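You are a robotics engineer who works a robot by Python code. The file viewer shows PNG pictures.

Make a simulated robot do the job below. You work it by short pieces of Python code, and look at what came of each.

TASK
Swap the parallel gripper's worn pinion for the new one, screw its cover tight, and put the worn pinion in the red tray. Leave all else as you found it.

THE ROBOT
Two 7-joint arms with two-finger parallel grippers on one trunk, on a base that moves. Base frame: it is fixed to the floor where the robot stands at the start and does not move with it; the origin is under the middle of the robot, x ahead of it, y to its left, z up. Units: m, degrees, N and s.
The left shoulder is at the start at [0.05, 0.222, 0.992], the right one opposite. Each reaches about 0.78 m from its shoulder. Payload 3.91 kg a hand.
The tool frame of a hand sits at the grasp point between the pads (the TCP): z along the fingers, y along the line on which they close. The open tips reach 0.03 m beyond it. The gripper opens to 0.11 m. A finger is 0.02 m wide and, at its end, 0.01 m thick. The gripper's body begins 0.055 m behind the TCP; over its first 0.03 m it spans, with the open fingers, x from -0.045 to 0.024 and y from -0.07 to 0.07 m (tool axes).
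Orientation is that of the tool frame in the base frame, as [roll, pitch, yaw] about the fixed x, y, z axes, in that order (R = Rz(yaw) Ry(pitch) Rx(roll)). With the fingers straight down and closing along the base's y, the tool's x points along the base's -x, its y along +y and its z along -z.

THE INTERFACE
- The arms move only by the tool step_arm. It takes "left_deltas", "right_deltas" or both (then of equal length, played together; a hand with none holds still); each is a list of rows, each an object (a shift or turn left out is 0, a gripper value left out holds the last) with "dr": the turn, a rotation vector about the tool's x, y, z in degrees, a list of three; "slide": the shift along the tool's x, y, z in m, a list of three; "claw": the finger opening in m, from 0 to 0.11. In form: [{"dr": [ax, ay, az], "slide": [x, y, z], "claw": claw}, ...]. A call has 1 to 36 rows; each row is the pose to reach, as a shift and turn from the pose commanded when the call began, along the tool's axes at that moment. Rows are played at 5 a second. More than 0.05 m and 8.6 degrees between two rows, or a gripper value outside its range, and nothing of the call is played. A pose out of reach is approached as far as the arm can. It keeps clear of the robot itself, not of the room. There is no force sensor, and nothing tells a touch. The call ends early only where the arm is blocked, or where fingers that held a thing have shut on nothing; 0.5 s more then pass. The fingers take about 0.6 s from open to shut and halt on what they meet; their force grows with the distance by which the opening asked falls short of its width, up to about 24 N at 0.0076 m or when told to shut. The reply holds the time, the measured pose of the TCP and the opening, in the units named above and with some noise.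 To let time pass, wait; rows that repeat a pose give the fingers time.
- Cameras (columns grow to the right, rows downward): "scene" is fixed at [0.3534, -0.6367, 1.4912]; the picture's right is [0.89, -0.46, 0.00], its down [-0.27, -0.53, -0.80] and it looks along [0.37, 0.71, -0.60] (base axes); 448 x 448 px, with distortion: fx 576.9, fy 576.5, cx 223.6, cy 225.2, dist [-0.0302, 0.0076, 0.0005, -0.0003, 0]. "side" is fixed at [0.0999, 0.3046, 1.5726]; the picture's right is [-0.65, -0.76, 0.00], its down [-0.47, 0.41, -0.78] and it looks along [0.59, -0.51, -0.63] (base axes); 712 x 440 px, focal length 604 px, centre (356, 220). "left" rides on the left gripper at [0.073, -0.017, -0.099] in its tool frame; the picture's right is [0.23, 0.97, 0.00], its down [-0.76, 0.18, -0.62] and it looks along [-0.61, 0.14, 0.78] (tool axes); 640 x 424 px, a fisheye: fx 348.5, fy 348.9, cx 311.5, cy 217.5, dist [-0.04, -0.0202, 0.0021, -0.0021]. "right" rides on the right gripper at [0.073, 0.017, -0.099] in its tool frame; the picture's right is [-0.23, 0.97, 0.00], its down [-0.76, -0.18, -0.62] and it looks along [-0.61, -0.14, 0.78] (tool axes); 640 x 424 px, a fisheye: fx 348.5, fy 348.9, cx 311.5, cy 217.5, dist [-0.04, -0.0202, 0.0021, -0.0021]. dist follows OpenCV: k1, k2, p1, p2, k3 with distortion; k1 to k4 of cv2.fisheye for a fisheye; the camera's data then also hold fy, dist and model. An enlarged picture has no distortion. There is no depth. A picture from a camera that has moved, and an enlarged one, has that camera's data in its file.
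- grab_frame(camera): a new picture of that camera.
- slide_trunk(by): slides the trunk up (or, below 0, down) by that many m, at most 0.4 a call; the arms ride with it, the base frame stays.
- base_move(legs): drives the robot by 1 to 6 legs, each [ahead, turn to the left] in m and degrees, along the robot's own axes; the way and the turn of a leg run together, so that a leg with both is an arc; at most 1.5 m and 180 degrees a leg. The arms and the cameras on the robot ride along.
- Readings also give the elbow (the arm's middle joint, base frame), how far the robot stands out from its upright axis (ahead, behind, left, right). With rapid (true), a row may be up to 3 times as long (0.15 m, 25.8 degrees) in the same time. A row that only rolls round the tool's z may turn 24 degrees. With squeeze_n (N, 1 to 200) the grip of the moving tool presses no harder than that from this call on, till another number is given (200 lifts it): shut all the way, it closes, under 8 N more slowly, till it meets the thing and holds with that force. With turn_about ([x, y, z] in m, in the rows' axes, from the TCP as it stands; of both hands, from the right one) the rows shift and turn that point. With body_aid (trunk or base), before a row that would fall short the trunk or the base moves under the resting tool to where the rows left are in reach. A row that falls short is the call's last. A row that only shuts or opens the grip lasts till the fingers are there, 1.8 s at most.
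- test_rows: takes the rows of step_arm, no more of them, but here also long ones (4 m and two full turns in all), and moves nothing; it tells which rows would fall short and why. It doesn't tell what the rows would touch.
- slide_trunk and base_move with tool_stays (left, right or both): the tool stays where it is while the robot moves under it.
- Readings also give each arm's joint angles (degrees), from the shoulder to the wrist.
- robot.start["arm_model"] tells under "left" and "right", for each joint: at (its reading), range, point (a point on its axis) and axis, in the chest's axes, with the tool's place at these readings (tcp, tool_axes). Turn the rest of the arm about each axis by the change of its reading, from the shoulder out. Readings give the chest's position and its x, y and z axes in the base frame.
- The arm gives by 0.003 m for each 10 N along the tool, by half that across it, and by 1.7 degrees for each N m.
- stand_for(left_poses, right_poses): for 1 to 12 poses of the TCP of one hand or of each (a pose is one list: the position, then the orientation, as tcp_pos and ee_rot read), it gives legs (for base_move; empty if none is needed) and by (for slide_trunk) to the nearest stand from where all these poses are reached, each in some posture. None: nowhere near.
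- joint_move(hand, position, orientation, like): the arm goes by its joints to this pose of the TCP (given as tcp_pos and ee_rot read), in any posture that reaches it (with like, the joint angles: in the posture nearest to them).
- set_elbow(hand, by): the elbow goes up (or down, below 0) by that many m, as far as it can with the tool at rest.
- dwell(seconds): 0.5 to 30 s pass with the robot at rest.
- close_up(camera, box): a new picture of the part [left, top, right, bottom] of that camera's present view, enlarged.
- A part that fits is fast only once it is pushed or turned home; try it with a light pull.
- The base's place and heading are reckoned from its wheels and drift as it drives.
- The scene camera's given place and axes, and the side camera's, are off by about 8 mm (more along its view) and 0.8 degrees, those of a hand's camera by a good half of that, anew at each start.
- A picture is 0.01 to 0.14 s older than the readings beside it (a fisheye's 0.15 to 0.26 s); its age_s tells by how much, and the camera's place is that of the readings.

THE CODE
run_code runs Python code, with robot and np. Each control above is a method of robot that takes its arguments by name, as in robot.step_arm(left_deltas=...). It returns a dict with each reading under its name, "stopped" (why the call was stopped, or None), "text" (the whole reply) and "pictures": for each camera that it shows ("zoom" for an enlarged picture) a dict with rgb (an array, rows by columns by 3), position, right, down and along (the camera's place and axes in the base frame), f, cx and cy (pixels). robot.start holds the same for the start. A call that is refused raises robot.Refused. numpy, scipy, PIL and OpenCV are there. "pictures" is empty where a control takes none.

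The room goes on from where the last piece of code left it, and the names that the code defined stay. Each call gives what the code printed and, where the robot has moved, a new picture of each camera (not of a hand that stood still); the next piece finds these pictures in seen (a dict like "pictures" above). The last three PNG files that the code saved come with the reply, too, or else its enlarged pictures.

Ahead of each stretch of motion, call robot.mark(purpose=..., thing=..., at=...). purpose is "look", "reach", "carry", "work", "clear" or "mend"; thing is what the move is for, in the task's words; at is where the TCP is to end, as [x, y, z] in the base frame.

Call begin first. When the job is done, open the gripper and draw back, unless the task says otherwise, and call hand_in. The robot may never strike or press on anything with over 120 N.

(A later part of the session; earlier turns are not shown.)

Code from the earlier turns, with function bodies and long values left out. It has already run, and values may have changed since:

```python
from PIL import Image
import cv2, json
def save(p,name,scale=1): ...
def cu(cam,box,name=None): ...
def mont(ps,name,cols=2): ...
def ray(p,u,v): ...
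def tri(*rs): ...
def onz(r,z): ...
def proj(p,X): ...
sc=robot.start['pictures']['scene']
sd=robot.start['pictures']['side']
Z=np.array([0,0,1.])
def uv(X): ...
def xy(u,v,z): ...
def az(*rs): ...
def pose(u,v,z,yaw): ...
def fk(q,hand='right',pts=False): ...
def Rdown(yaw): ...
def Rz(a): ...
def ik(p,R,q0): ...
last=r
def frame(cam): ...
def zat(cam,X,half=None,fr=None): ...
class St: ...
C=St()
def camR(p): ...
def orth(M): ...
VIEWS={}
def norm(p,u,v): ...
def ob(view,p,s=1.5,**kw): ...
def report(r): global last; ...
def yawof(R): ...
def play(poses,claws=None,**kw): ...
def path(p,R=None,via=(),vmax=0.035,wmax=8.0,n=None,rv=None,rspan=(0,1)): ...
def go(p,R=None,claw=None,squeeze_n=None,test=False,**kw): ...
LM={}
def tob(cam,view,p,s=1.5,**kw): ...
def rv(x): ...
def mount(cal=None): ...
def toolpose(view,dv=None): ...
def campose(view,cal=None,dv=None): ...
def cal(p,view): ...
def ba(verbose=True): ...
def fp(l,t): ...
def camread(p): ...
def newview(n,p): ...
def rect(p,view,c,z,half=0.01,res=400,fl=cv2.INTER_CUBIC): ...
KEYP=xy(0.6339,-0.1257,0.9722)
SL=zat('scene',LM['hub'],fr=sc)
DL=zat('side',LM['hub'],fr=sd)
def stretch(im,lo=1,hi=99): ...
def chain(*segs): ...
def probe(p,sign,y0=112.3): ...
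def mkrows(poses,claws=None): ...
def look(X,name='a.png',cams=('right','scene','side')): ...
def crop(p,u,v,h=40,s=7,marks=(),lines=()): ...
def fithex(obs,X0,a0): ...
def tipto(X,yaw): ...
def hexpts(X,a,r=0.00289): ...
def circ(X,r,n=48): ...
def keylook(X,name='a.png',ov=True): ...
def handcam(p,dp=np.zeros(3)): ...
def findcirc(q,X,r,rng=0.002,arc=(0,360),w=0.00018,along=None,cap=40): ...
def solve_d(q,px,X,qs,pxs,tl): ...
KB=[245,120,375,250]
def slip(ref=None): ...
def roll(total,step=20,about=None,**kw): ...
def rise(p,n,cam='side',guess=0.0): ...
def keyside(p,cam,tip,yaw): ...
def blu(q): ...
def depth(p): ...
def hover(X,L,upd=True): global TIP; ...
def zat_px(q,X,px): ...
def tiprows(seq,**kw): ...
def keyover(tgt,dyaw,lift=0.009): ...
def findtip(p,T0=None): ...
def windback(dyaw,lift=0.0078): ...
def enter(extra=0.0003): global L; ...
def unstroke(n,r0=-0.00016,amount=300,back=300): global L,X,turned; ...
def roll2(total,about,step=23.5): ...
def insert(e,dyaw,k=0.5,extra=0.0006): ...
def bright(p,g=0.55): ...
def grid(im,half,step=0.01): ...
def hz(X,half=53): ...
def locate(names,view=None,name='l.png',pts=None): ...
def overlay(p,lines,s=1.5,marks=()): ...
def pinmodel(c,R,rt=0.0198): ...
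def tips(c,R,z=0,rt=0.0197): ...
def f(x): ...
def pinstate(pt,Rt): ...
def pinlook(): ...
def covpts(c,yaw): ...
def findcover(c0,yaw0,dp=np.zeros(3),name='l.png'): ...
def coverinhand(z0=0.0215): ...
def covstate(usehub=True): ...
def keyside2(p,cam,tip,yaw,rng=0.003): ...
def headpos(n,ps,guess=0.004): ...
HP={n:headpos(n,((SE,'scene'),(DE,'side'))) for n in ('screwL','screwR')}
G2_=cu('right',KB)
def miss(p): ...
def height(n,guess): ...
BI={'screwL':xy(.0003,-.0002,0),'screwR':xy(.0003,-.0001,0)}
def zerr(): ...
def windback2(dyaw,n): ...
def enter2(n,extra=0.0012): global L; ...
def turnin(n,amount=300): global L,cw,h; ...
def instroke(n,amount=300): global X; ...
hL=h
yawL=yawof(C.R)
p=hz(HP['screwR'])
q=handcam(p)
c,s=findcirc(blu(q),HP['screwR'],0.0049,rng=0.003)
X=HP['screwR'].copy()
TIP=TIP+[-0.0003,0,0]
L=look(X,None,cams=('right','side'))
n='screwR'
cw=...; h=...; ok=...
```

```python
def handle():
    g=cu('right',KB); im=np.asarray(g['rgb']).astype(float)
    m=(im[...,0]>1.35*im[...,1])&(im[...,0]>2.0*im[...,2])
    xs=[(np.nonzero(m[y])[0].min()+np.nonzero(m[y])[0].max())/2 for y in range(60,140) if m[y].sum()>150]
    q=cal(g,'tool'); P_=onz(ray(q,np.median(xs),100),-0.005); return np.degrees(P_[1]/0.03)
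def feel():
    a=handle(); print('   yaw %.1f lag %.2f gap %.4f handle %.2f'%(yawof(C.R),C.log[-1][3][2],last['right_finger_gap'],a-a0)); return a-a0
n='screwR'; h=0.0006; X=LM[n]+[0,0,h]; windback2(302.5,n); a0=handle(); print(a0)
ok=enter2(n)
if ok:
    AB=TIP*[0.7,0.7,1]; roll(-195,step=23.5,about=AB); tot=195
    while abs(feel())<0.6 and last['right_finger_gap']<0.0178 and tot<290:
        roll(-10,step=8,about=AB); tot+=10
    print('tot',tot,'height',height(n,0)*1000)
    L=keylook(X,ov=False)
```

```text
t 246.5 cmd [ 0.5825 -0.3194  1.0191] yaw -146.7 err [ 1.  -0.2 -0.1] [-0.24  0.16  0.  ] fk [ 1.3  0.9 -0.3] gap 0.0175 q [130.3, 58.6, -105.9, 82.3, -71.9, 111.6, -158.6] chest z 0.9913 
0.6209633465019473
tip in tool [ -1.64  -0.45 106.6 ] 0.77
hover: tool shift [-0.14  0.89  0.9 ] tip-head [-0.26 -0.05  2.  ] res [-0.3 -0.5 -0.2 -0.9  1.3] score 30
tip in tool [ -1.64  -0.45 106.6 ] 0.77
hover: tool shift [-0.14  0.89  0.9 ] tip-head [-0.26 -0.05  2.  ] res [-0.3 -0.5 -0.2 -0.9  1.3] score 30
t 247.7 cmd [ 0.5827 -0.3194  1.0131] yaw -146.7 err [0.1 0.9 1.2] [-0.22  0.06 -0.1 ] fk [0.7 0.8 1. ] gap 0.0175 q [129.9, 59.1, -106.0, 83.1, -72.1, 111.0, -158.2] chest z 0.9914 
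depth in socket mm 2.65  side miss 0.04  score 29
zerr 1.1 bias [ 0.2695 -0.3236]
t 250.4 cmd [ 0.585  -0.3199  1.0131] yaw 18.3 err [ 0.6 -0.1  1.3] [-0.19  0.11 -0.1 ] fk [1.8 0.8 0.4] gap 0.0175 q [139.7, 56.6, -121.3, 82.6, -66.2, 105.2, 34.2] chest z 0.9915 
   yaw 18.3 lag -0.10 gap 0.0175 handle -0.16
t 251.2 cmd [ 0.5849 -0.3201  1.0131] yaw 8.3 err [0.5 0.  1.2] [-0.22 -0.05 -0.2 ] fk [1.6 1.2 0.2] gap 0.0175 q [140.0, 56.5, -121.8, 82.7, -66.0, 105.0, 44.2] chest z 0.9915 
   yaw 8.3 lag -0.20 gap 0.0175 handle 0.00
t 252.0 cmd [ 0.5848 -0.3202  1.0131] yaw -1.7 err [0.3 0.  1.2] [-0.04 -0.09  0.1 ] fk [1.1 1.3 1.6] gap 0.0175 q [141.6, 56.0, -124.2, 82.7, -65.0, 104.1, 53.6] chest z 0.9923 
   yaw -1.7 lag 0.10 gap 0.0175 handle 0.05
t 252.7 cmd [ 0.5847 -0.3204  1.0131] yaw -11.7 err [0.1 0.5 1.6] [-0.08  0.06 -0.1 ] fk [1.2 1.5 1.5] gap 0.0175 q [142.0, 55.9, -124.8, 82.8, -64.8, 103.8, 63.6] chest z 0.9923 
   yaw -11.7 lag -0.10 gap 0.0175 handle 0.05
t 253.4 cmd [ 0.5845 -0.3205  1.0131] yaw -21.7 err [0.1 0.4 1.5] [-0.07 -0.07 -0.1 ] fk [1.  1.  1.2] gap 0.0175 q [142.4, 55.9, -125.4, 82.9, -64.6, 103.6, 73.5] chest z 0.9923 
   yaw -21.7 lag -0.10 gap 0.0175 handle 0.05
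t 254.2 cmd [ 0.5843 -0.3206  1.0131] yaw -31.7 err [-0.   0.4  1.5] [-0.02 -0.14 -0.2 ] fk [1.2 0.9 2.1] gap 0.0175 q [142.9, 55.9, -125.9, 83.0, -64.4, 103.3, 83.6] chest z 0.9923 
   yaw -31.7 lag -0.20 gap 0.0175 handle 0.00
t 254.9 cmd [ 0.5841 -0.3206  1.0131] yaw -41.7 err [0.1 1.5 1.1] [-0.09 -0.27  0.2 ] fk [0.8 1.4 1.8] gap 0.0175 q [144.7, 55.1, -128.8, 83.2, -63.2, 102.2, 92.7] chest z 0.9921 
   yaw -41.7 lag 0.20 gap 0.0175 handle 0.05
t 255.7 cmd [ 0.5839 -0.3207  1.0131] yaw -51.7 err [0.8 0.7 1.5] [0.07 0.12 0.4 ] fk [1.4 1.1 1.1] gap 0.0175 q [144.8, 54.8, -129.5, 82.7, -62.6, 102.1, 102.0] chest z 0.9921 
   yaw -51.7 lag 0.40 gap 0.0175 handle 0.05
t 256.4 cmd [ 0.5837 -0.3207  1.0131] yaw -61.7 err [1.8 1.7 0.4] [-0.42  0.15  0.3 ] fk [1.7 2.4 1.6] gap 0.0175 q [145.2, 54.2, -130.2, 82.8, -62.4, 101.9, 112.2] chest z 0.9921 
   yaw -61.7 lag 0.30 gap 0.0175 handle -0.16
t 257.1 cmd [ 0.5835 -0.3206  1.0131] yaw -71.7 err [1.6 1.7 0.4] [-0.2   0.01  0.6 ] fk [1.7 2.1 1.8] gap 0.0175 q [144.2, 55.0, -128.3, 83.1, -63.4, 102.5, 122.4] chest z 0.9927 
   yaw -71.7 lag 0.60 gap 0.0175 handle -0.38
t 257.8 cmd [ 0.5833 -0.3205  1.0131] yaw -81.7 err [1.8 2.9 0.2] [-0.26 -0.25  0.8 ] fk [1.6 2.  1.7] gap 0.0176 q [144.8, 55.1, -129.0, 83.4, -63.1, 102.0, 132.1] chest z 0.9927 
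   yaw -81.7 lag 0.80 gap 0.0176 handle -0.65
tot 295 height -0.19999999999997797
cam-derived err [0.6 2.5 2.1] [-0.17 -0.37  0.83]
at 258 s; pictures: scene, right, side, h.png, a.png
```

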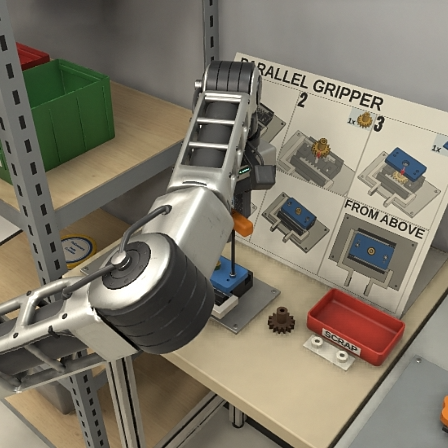

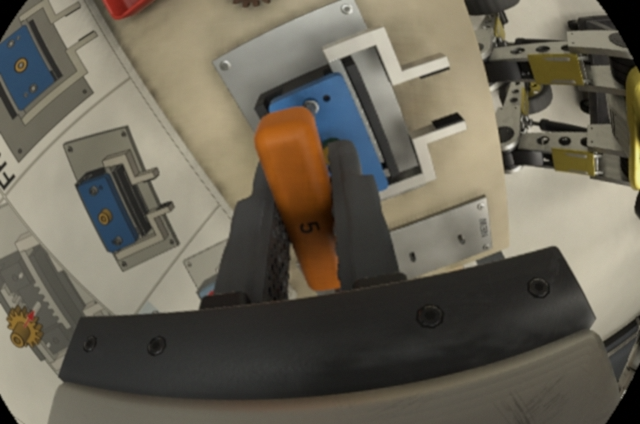

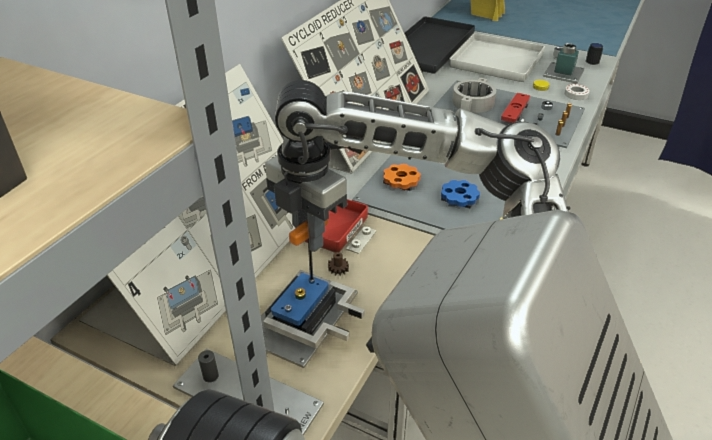

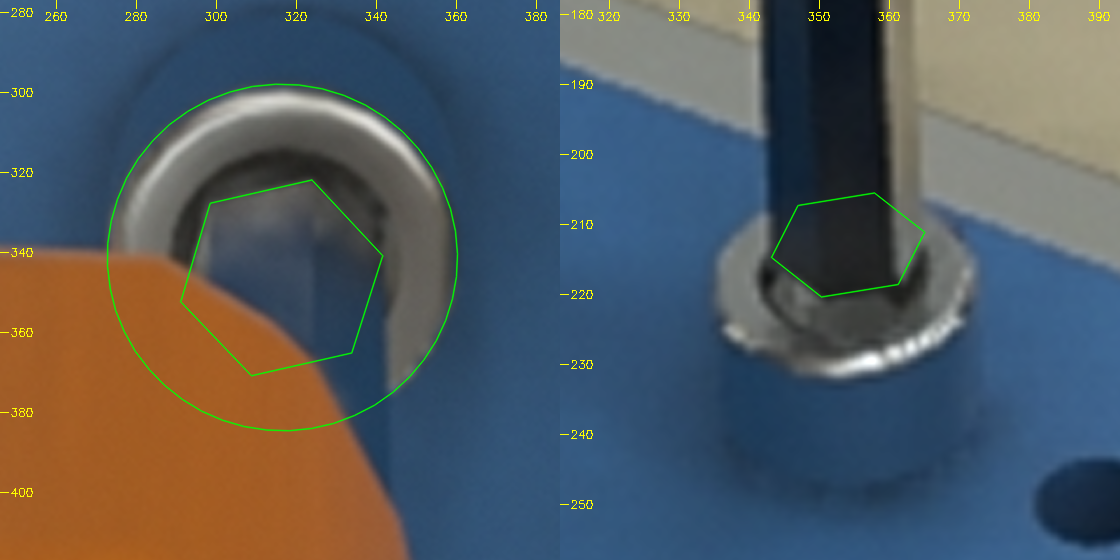

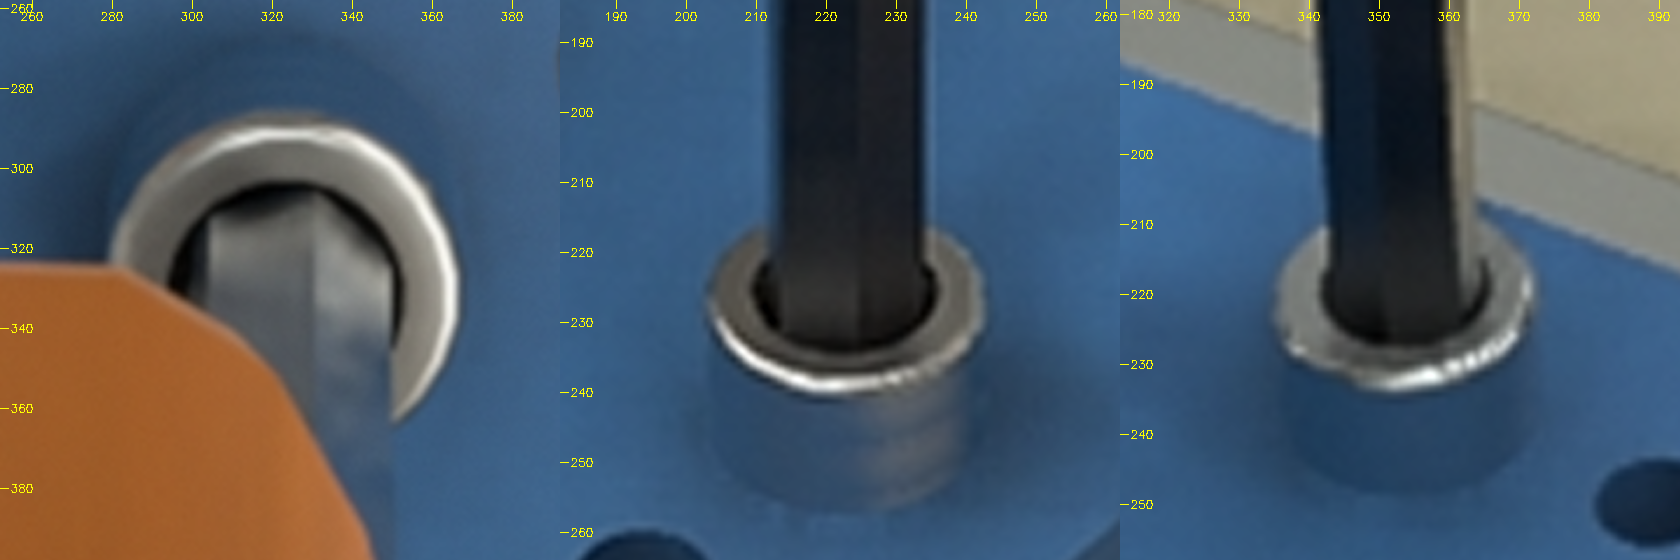

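```python
prev=-0.65
for i in range(3):
    roll(-10,step=6,about=AB); tot+=10; a=feel()
    if abs(a)>2.5 or last['right_finger_gap']>0.0182: break
print(tot); L=keylook(X,ov=False); g=slip(G2_); save(g,'b.png')
```

```text
t 258.6 cmd [ 0.5831 -0.3204  1.0131] yaw -91.7 err [1.8 2.9 0.1] [-0.25 -0.33  1.2 ] fk [1.7 1.7 1.6] gap 0.0176 q [145.2, 54.9, -129.7, 83.4, -62.8, 101.8, 141.7] chest z 0.9927 
   yaw -91.7 lag 1.20 gap 0.0176 handle -0.87
t 259.4 cmd [ 0.583  -0.3203  1.0131] yaw -101.7 err [2.1 2.8 0.1] [-0.05 -0.08  1.5 ] fk [1.9 2.1 1.8] gap 0.0183 q [145.6, 54.6, -130.4, 83.3, -62.3, 101.5, 151.2] chest z 0.9927 
   yaw -101.7 lag 1.50 gap 0.0183 handle -1.82
315
cam-derived err [0.5 1.3 1. ] [-0.09 -0.17  1.37]
label shift px 3 7 0.64
at 259 s; pictures: scene, right, side, a.png, b.png
```

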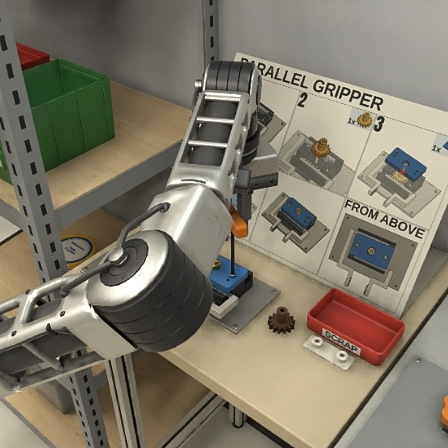

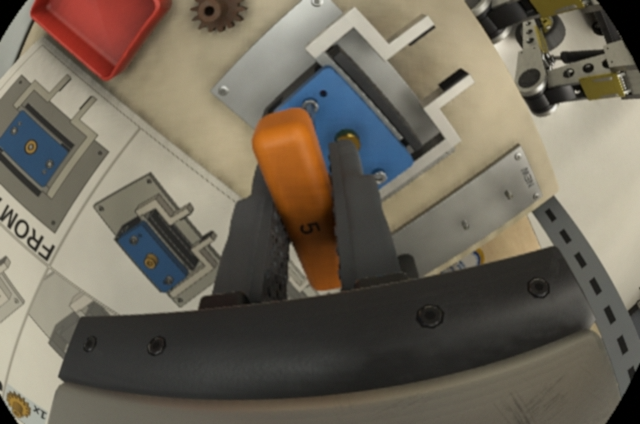

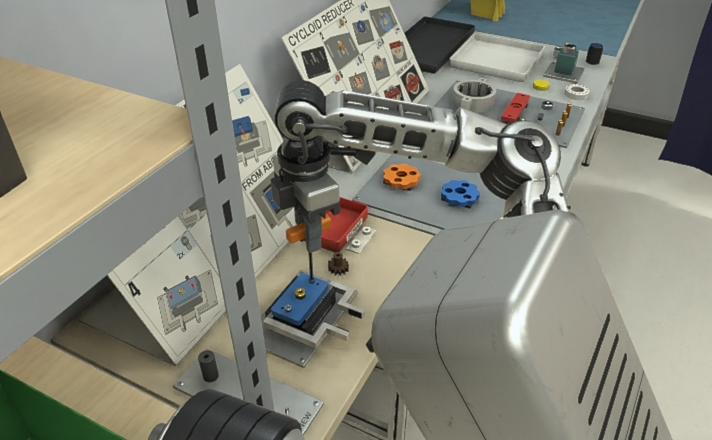

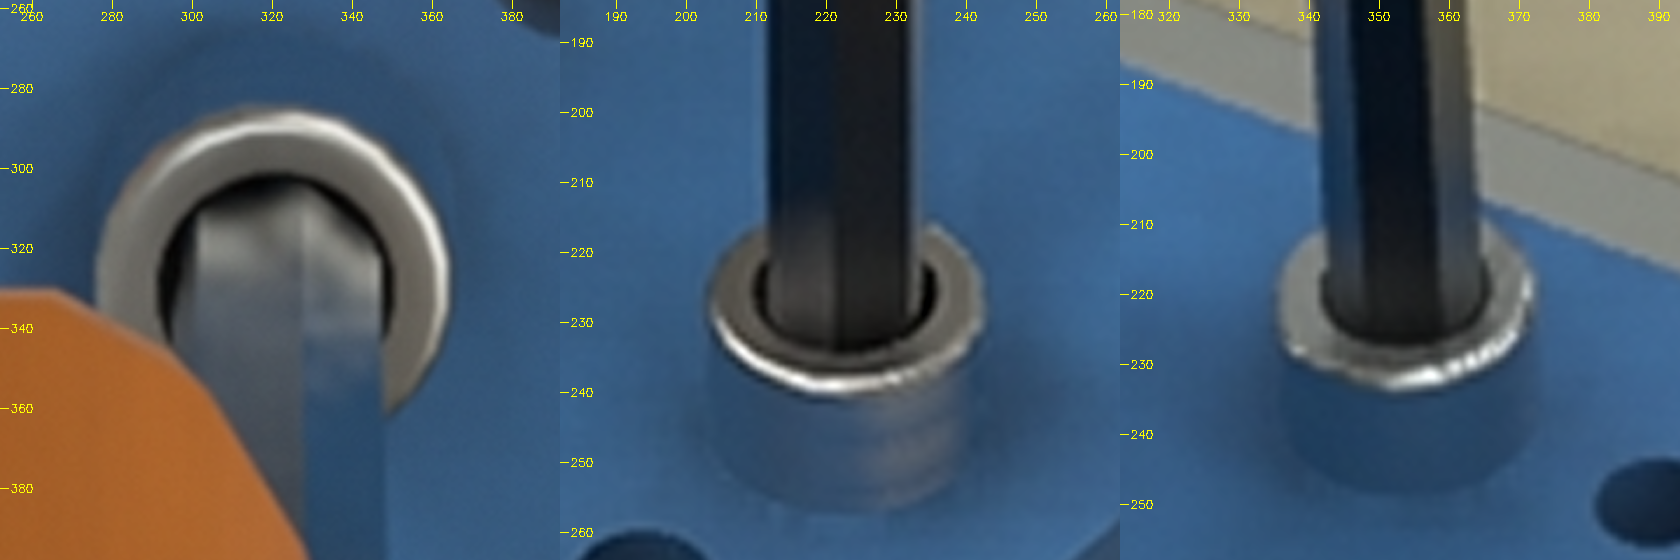

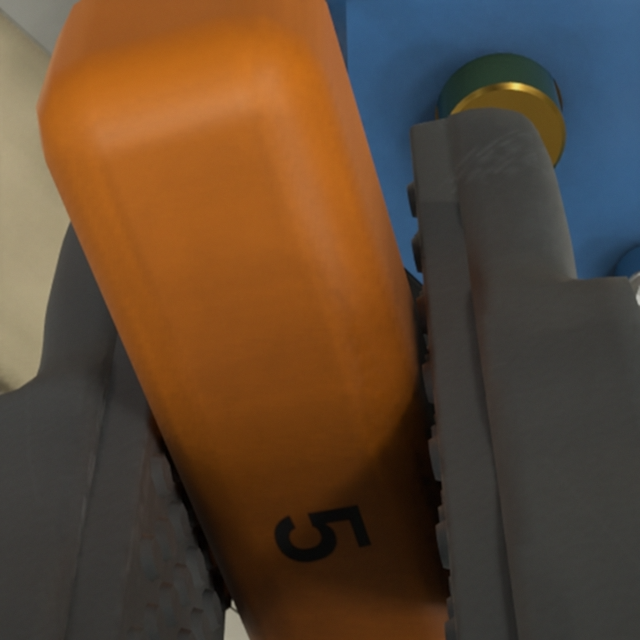

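```python
roll(5,step=5,about=AB); feel()
n='screwL'; X=LM[n]+[0,0,hL]
robot.mark(purpose="carry",thing="hex key to the cover's left screw",at=[float(x) for x in X+[0,0,0.109]])
r=keyover(X+BI[n]+[0,0,0.003],yawL+302.5-yawof(C.R),lift=0.0105)
L=look(X,None,cams=('right','side')); hover(X,L); hover(X,L); e,dp=hover(X,L); feel()
```

```text
t 260.1 cmd [ 0.5831 -0.3203  1.0131] yaw -96.7 err [0.2 1.4 0.5] [ 0.08 -0.27 -0.2 ] fk [1.5 0.8 1.3] gap 0.0174 q [145.3, 55.1, -129.8, 83.4, -62.7, 101.7, 147.9] chest z 0.9927 
   yaw -96.7 lag -0.20 gap 0.0174 handle -0.60
t 265.1 cmd [ 0.5819 -0.2514  1.021 ] yaw -145.8 err [ 2.3  0.4 -1.2] [ 0.08  0.12 -0.  ] fk [ 1.4  0.7 -1. ] gap 0.0173 q [126.8, 52.1, -101.4, 85.0, -68.6, 109.5, -149.3] chest z 0.9908 
tip in tool [ -1.99  -0.03 106.6 ] 0.76
hover: tool shift [-0.    0.03  0.23] tip-head [0.38 0.88 3.23] res [-0.1 -0.1 -0.  -0.2  0.3] score 33
tip in tool [ -2.06   0.04 106.6 ] 0.82
hover: tool shift [-0.08  0.02  0.42] tip-head [0.35 0.95 3.42] res [-0.2 -0.3 -0.1 -0.4  0.6] score 33
tip in tool [ -2.06   0.04 106.6 ] 0.82
hover: tool shift [-0.08  0.02  0.42] tip-head [0.35 0.95 3.42] res [-0.2 -0.3 -0.1 -0.4  0.6] score 33
   yaw -145.8 lag -0.00 gap 0.0173 handle 0.22
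at 265 s; pictures: scene, right, side, h.png
```

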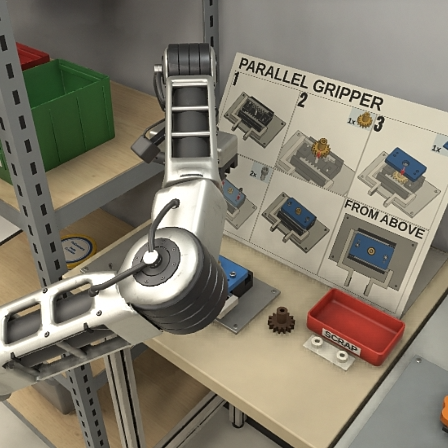

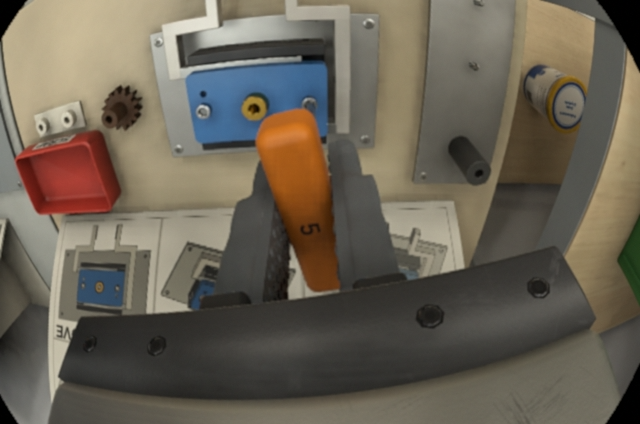

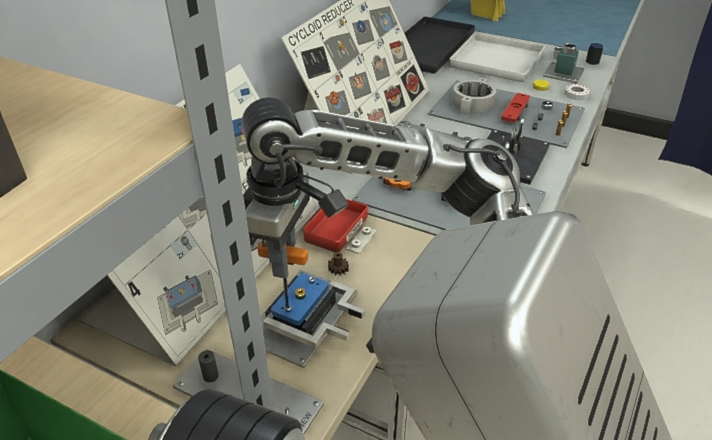

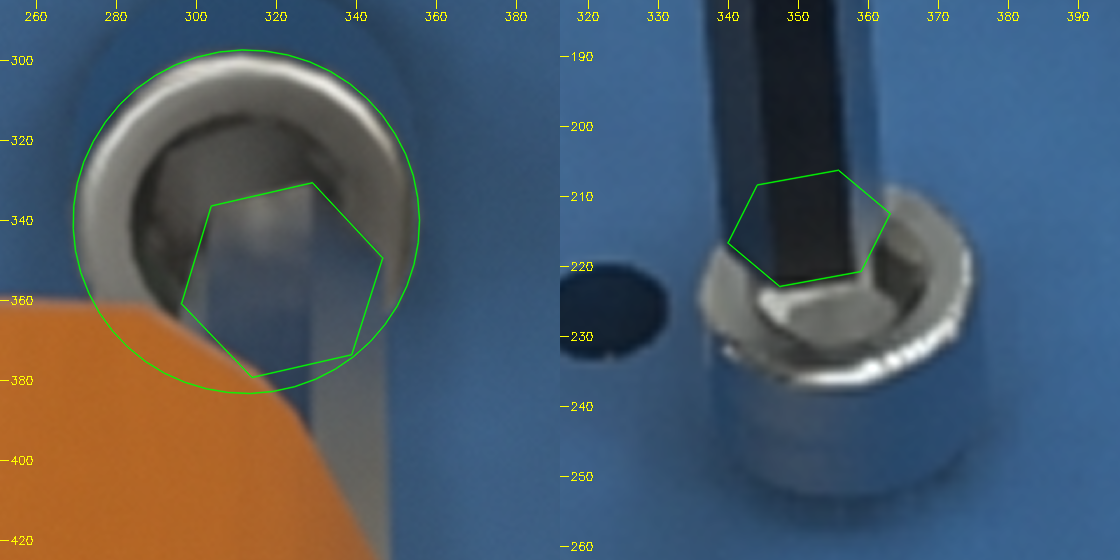

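```python
robot.mark(purpose="work",thing="screw the cover's left screw tight with the hex key",at=[float(x) for x in LM[n]+[0,0,0.103]])
a0=handle(); ok=enter2(n)
if ok:
    T_=TIP.copy(); AB=TIP*[0.75,0.75,1]; TIP=AB; t0=C.p+C.R@TIP
    an=np.cumsum([5,13,21,23,23,23,23,23,23,23,23,20,16,13,10,8,6,5,3]); an=-an*303/an[-1]
    r=tiprows([(t0,a) for a in an]); TIP=T_; tot=303; a=feel()
    if abs(a)<1.4 and last['right_finger_gap']<0.0178:
        roll(-10,step=6,about=AB); tot+=10; a=feel()
    print('tot',tot,'height',height(n,0)*1000)
    L=keylook(X,ov=False)
```

```text
tip in tool [ -2.06   0.04 106.6 ] 0.8
hover: tool shift [-0.08  0.02  0.42] tip-head [0.35 0.95 3.42] res [-0.2 -0.3 -0.1 -0.4  0.6] score 33
tip in tool [ -2.06   0.04 106.6 ] 0.8
hover: tool shift [-0.08  0.02  0.42] tip-head [0.35 0.95 3.42] res [-0.2 -0.3 -0.1 -0.4  0.6] score 33
t 266.5 cmd [ 0.5817 -0.2521  1.0131] yaw -145.8 err [0.  0.1 2.5] [ 0.24 -0.15 -0.1 ] fk [0.3 0.3 1.4] gap 0.0173 q [126.4, 53.0, -101.4, 86.4, -69.1, 108.8, -148.8] chest z 0.9909 
depth in socket mm 2.97  side miss 0.04  score 31
zerr 1.9 bias [ 0.1788 -0.3296]
t 270.5 cmd [ 0.5827 -0.2532  1.0131] yaw -88.8 err [1.7 0.7 0.4] [-0.15  0.16  1.1 ] fk [1.7 1.7 0.7] gap 0.0174 q [144.3, 46.7, -130.2, 85.8, -56.3, 96.8, 146.4] chest z 0.9921 
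   yaw -88.8 lag 1.10 gap 0.0174 handle -0.49
t 271.4 cmd [ 0.5824 -0.2531  1.0131] yaw -98.8 err [0.9 0.9 1. ] [-0.19 -0.12  1.4 ] fk [1.4 1.1 0.2] gap 0.0178 q [145.2, 46.6, -131.4, 86.3, -55.9, 96.1, 156.0] chest z 0.9921 
   yaw -98.8 lag 1.40 gap 0.0178 handle -0.76
tot 313 height -0.037499999999968114
cam-derived err [ 0.4  1.8 -0.1] [ 0.   -0.15  1.33]
at 271 s; pictures: scene, right, side, h.png, a.png
```

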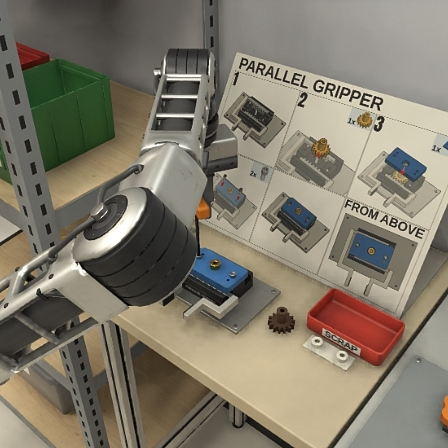

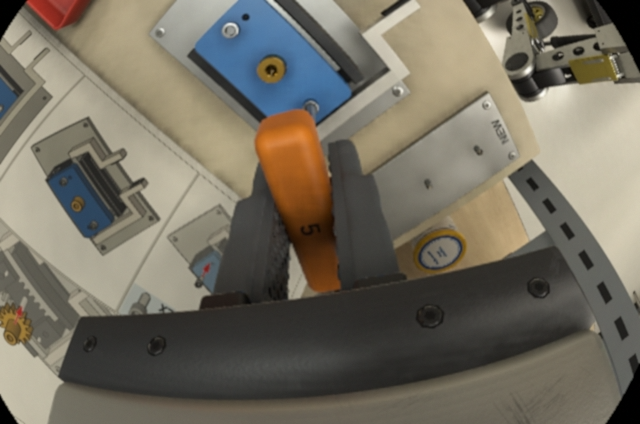

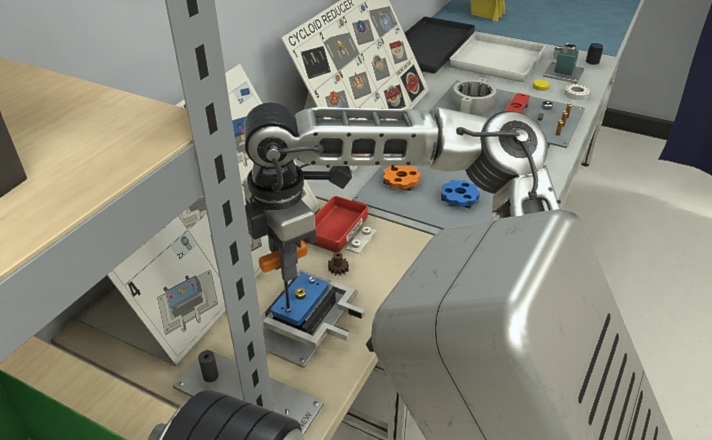

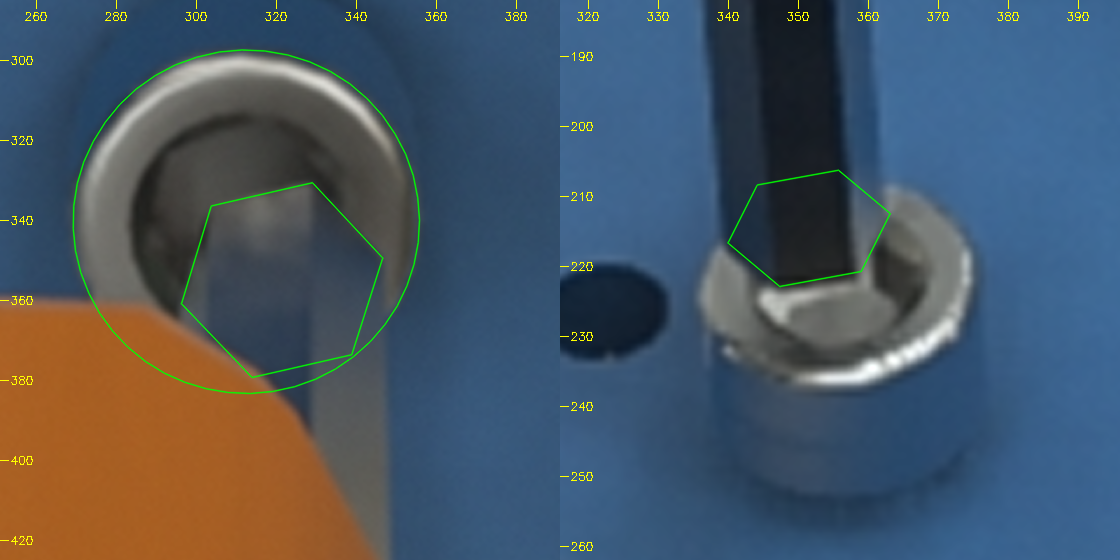

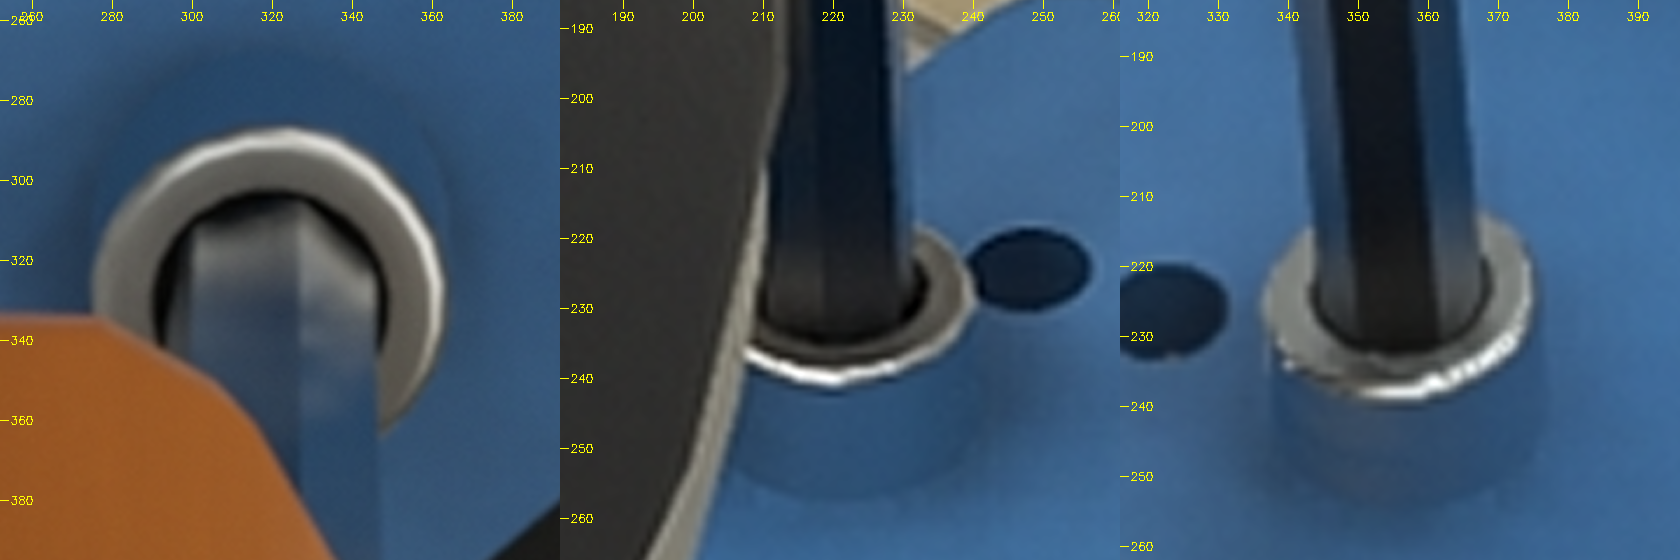

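```python
robot.mark(purpose="carry",thing="hex key back into its holder",at=[float(x) for x in KEYP])
t0=C.p+C.R@TIP
r=tiprows([(t0,2),(t0,3.5),(t0+[0,0,0.003],3.5),(t0+[0,0,0.008],3.5),(t0+[0,0,0.011],3.5)])
p=hz(C.p+C.R@TIP)
for i in range(3): TIP,st=findtip(p)
g=slip(G2_); im=np.asarray(g['rgb']).astype(float)[480:590,260:390].sum(2); ys,xs=np.nonzero(im<0.62*np.median(im)); 
lab=onz(ray(cal(g,'tool'),260+np.median(xs),480+np.median(ys)),TIP[2]-0.115); print(TIP*1000,st,lab*1000)
lab[:2]=np.clip(lab[:2],-0.001,0.001)
ax=TIP-lab; ax/=np.linalg.norm(ax); tilt=np.cross(ax,Z)
Rk=Rdown(112.5)@rv(tilt); X=xy(.63413,-.12484,.9090); tgt=X+xy(-.0005,-.0002,0.004)-Rk@TIP
ps=path(tgt,via=[C.p+[0,0,0.025],tgt+[0,0,0.03]],rv=np.radians([0,0,112.5-yawof(C.R)]),n=32)
ps=[(p,R@rv(tilt*(i+1)/len(ps))) for i,(p,R) in enumerate(ps)]
print(robot.test_rows(right_deltas=mkrows(ps))['text'])
r=play(ps+[ps[-1]])
L=look(X,None); qt=cal(L['right'],'tool'); q=handcam(L['right']); tip=C.p+q['toolR']@TIP
ims=[crop(bright(L['right']),*proj(qt,TIP)[0],70,4,lines=[proj(qt,hexpts(TIP,30))])]
for c in ('scene','side'):
    qs=cal(L[c],c); ims.append(crop(bright(L[c]),*proj(qs,X)[0],40,7,lines=[proj(qs,hexpts(tip,142.5)),proj(qs,circ(X,0.004))]))
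mont(ims,'a.png',3)
```

```text
t 272.9 cmd [ 0.5825 -0.2532  1.0241] yaw -95.3 err [ 1.4  0.9 -9.1] [-0.09  0.27 -0.1 ] fk [ 0.   0.3 -8.9] gap 0.0172 q [145.9, 46.0, -132.3, 85.8, -55.1, 96.3, 153.4] chest z 0.9919 
label shift px 4 10 0.69
[ -1.71    0.565 106.6  ] 0.8109355918294854 [-0.4761 -0.1919 -8.4   ]
every row is in reach
t 279.6 cmd [ 0.6338 -0.1245  1.0196] yaw 112.5 err [ 0.4  0.7 -0.6] [-0.21 -0.18  0.1 ] fk [-0.1  0.3 -1.1] gap 0.0172 q [120.8, 28.5, -100.7, 65.9, -66.4, 104.8, -44.1] chest z 0.9912
at 280 s; pictures: scene, right, side, a.png
```

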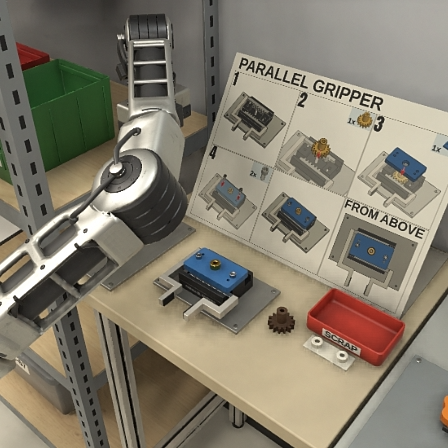

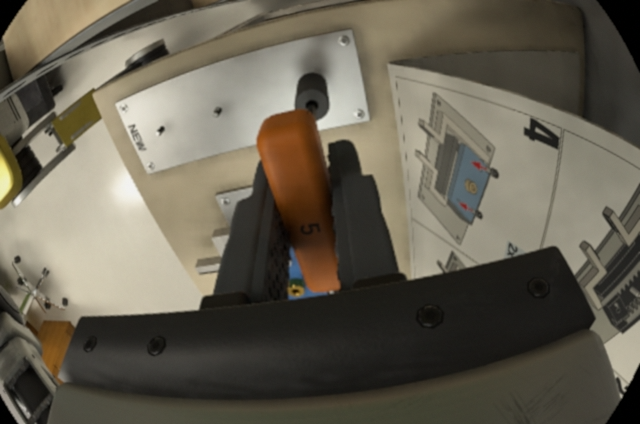

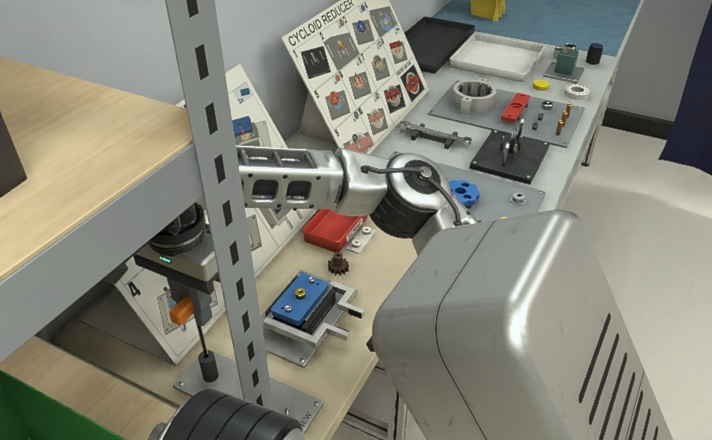

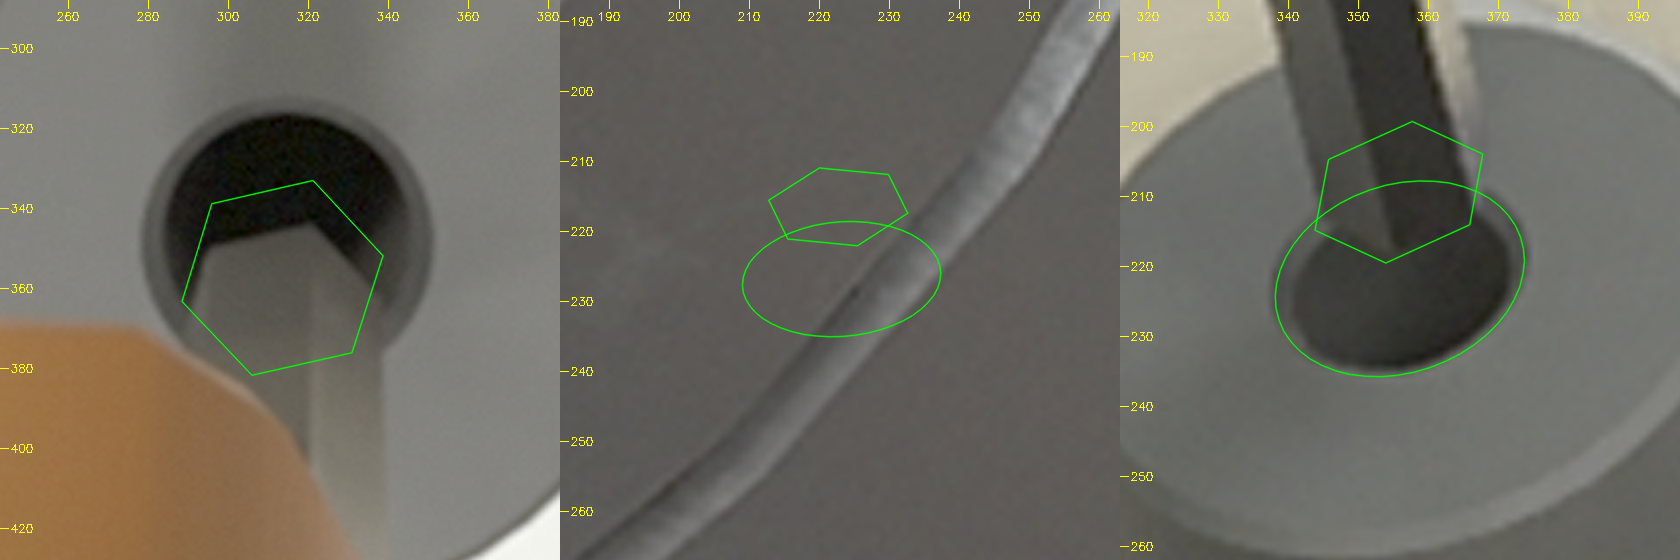

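```python
def avgrect(cam,n,N=6,half=0.007,res=450):
    acc=0
    for i in range(N):
        p=zat(cam,LM[n]+xy(0.0017*i,0.0011*i,0),fr=cal(sc if cam=='scene' else sd,cam)); acc=acc+rect(p,cam,uv(LM[n]),LM[n][2],half=half,res=res).astype(float)
    return stretch(acc/N)
ims=[avgrect(c,n) for c in ('scene','side') for n in ('screwL','screwR')]
def drawhex(im,a,half=0.007):
    im=im.copy(); n=im.shape[0]; an=np.radians(a+60*np.arange(6)); s=n/2/half
    for t in an: cv2.line(im,(int(n/2-np.sin(t)*0.0034*s),int(n/2-np.cos(t)*0.0034*s)),(int(n/2-np.sin(t)*0.0045*s),int(n/2-np.cos(t)*0.0045*s)),(0,255,0),1,cv2.LINE_AA)
    return im
orig=[drawhex(stretch(rect(p,c,uv(LM[n]),LM[n][2],half=0.007,res=450)),0.5) for p,c in ((SL,'scene'),(DL,'side')) for n in ('screwL','screwR')]
mont([drawhex(i,33.5) for i in ims]+orig,'a.png',4)
mont([p for p in (hz(C.p+C.R@TIP),g)],'b.png')
```

```text
at 280 s; pictures: a.png, b.png
```

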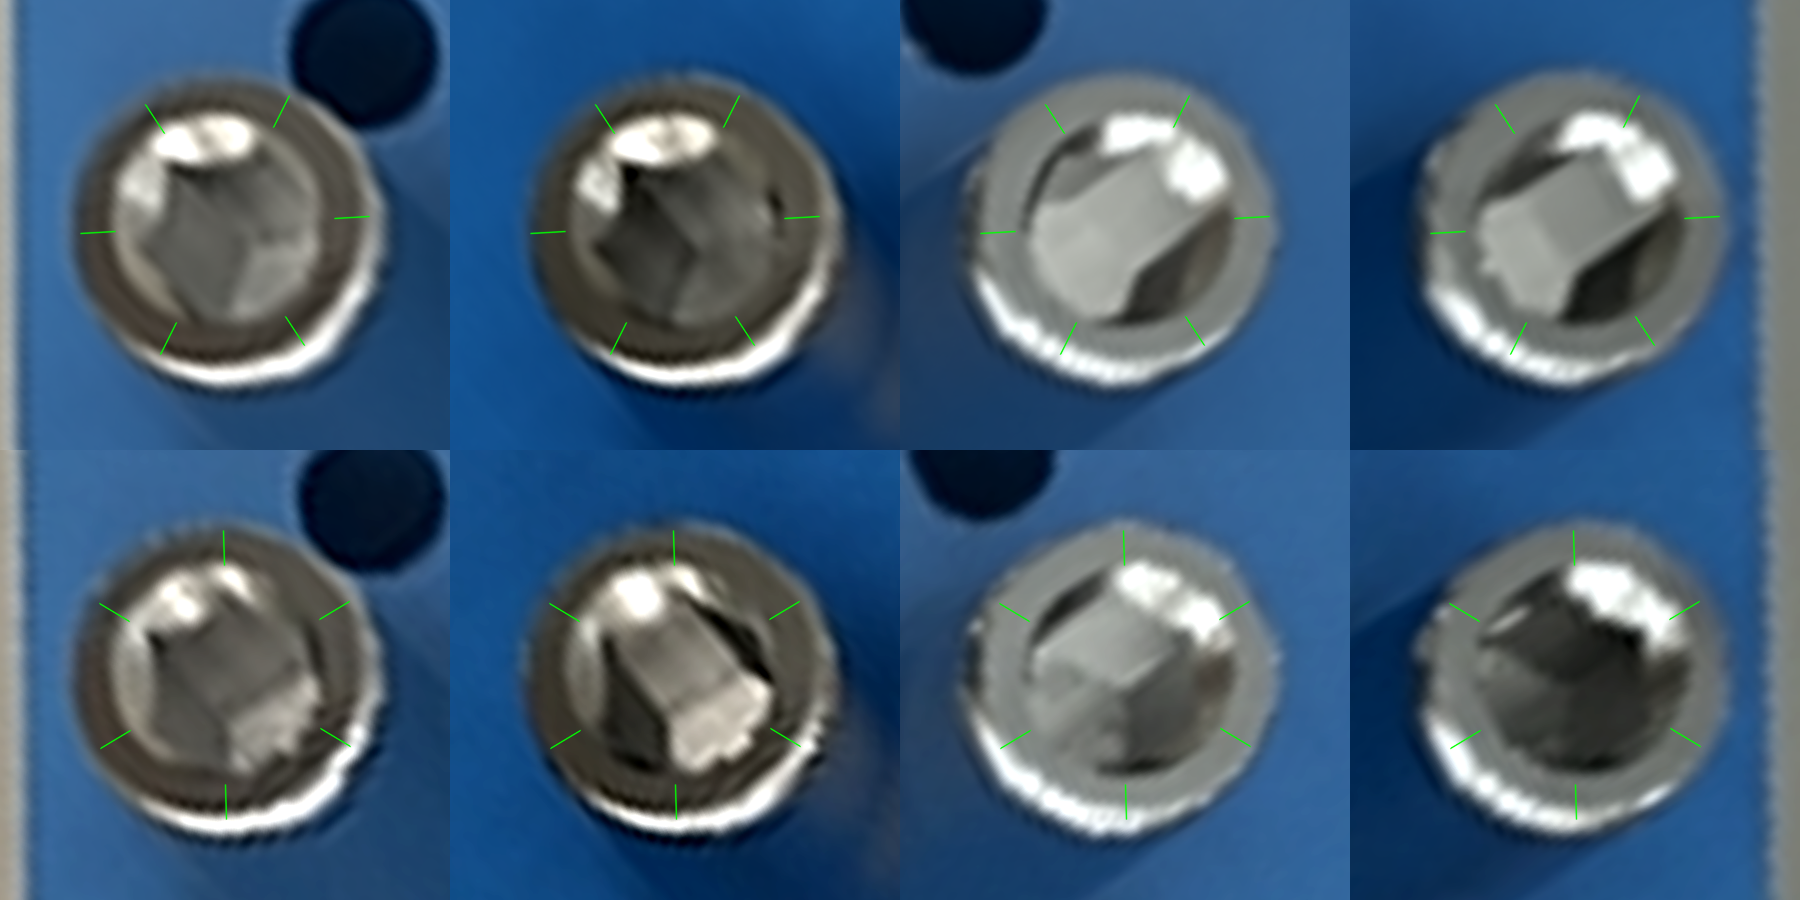

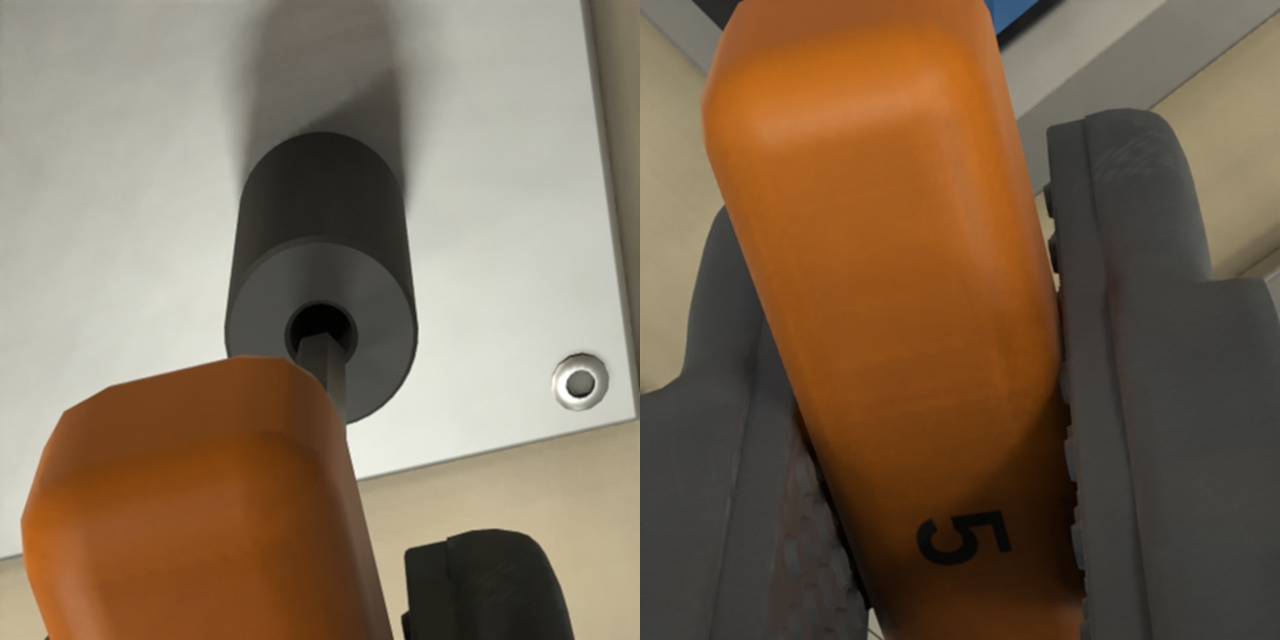

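```python
TIP=onz(ray(qt,*(proj(qt,TIP)[0]+[-0.3,10.3])),TIP[2]); print(TIP*1000)
qs=cal(L['side'],'side'); d,er=solve_d(q,(314.5,347),X,qs,proj(qs,tip)[0]+[1.2,-2.3],TIP)
e=C.p+d+q['toolR']@TIP-X; print(uv(e)*1000,uv(d)*1000,er)
assert np.hypot(e[0],e[1])<0.0025
ax=TIP-lab; ax/=np.linalg.norm(ax); Rk=Rdown(112.5)@rv(np.cross(ax,Z))
t0=C.p+C.R@TIP-0.85*np.array([e[0],e[1],0]); p0=t0-Rk@TIP
r=play([(p0-[0,0,z],Rk) for z in (0.0005,0.002,0.004,0.0065,0.009)])
print('zerr',zerr())
if zerr()<0.0025:
    r=play([(np.array([p0[0],p0[1],z]),Rk) for z in (1.007,1.0,0.991,0.983,0.977,0.974,0.9726)])
L=look(X+[0,0,0.02],'a.png',cams=('right','side')); g=slip(G2_)
```

```text
[ -2.8465   0.2711 106.6   ]
[-0.3536 -0.8791  4.3398] [0.2438 0.7939 0.3448] 0.00010365451300031541
t 280.9 cmd [ 0.6338 -0.1248  1.0106] yaw 112.5 err [ 0.7 -0.2  0.2] [ 0.02 -0.13  0.3 ] fk [-0.2  1.3 -2. ] gap 0.0172 q [119.9, 29.5, -100.6, 67.7, -66.6, 103.3, -43.5] chest z 0.9912 
zerr -0.0008900806912901515
t 282.7 cmd [ 0.6338 -0.1248  0.9726] yaw 112.5 err [ 1.   0.4 -0.5] [ 0.02 -0.13  0.3 ] fk [ 0.3  0.4 -1.4] gap 0.0172 q [116.7, 32.0, -101.3, 72.9, -68.4, 99.0, -41.6] chest z 0.9912 
label shift px 4 10 0.97
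at 283 s; pictures: scene, right, side, a.png
```

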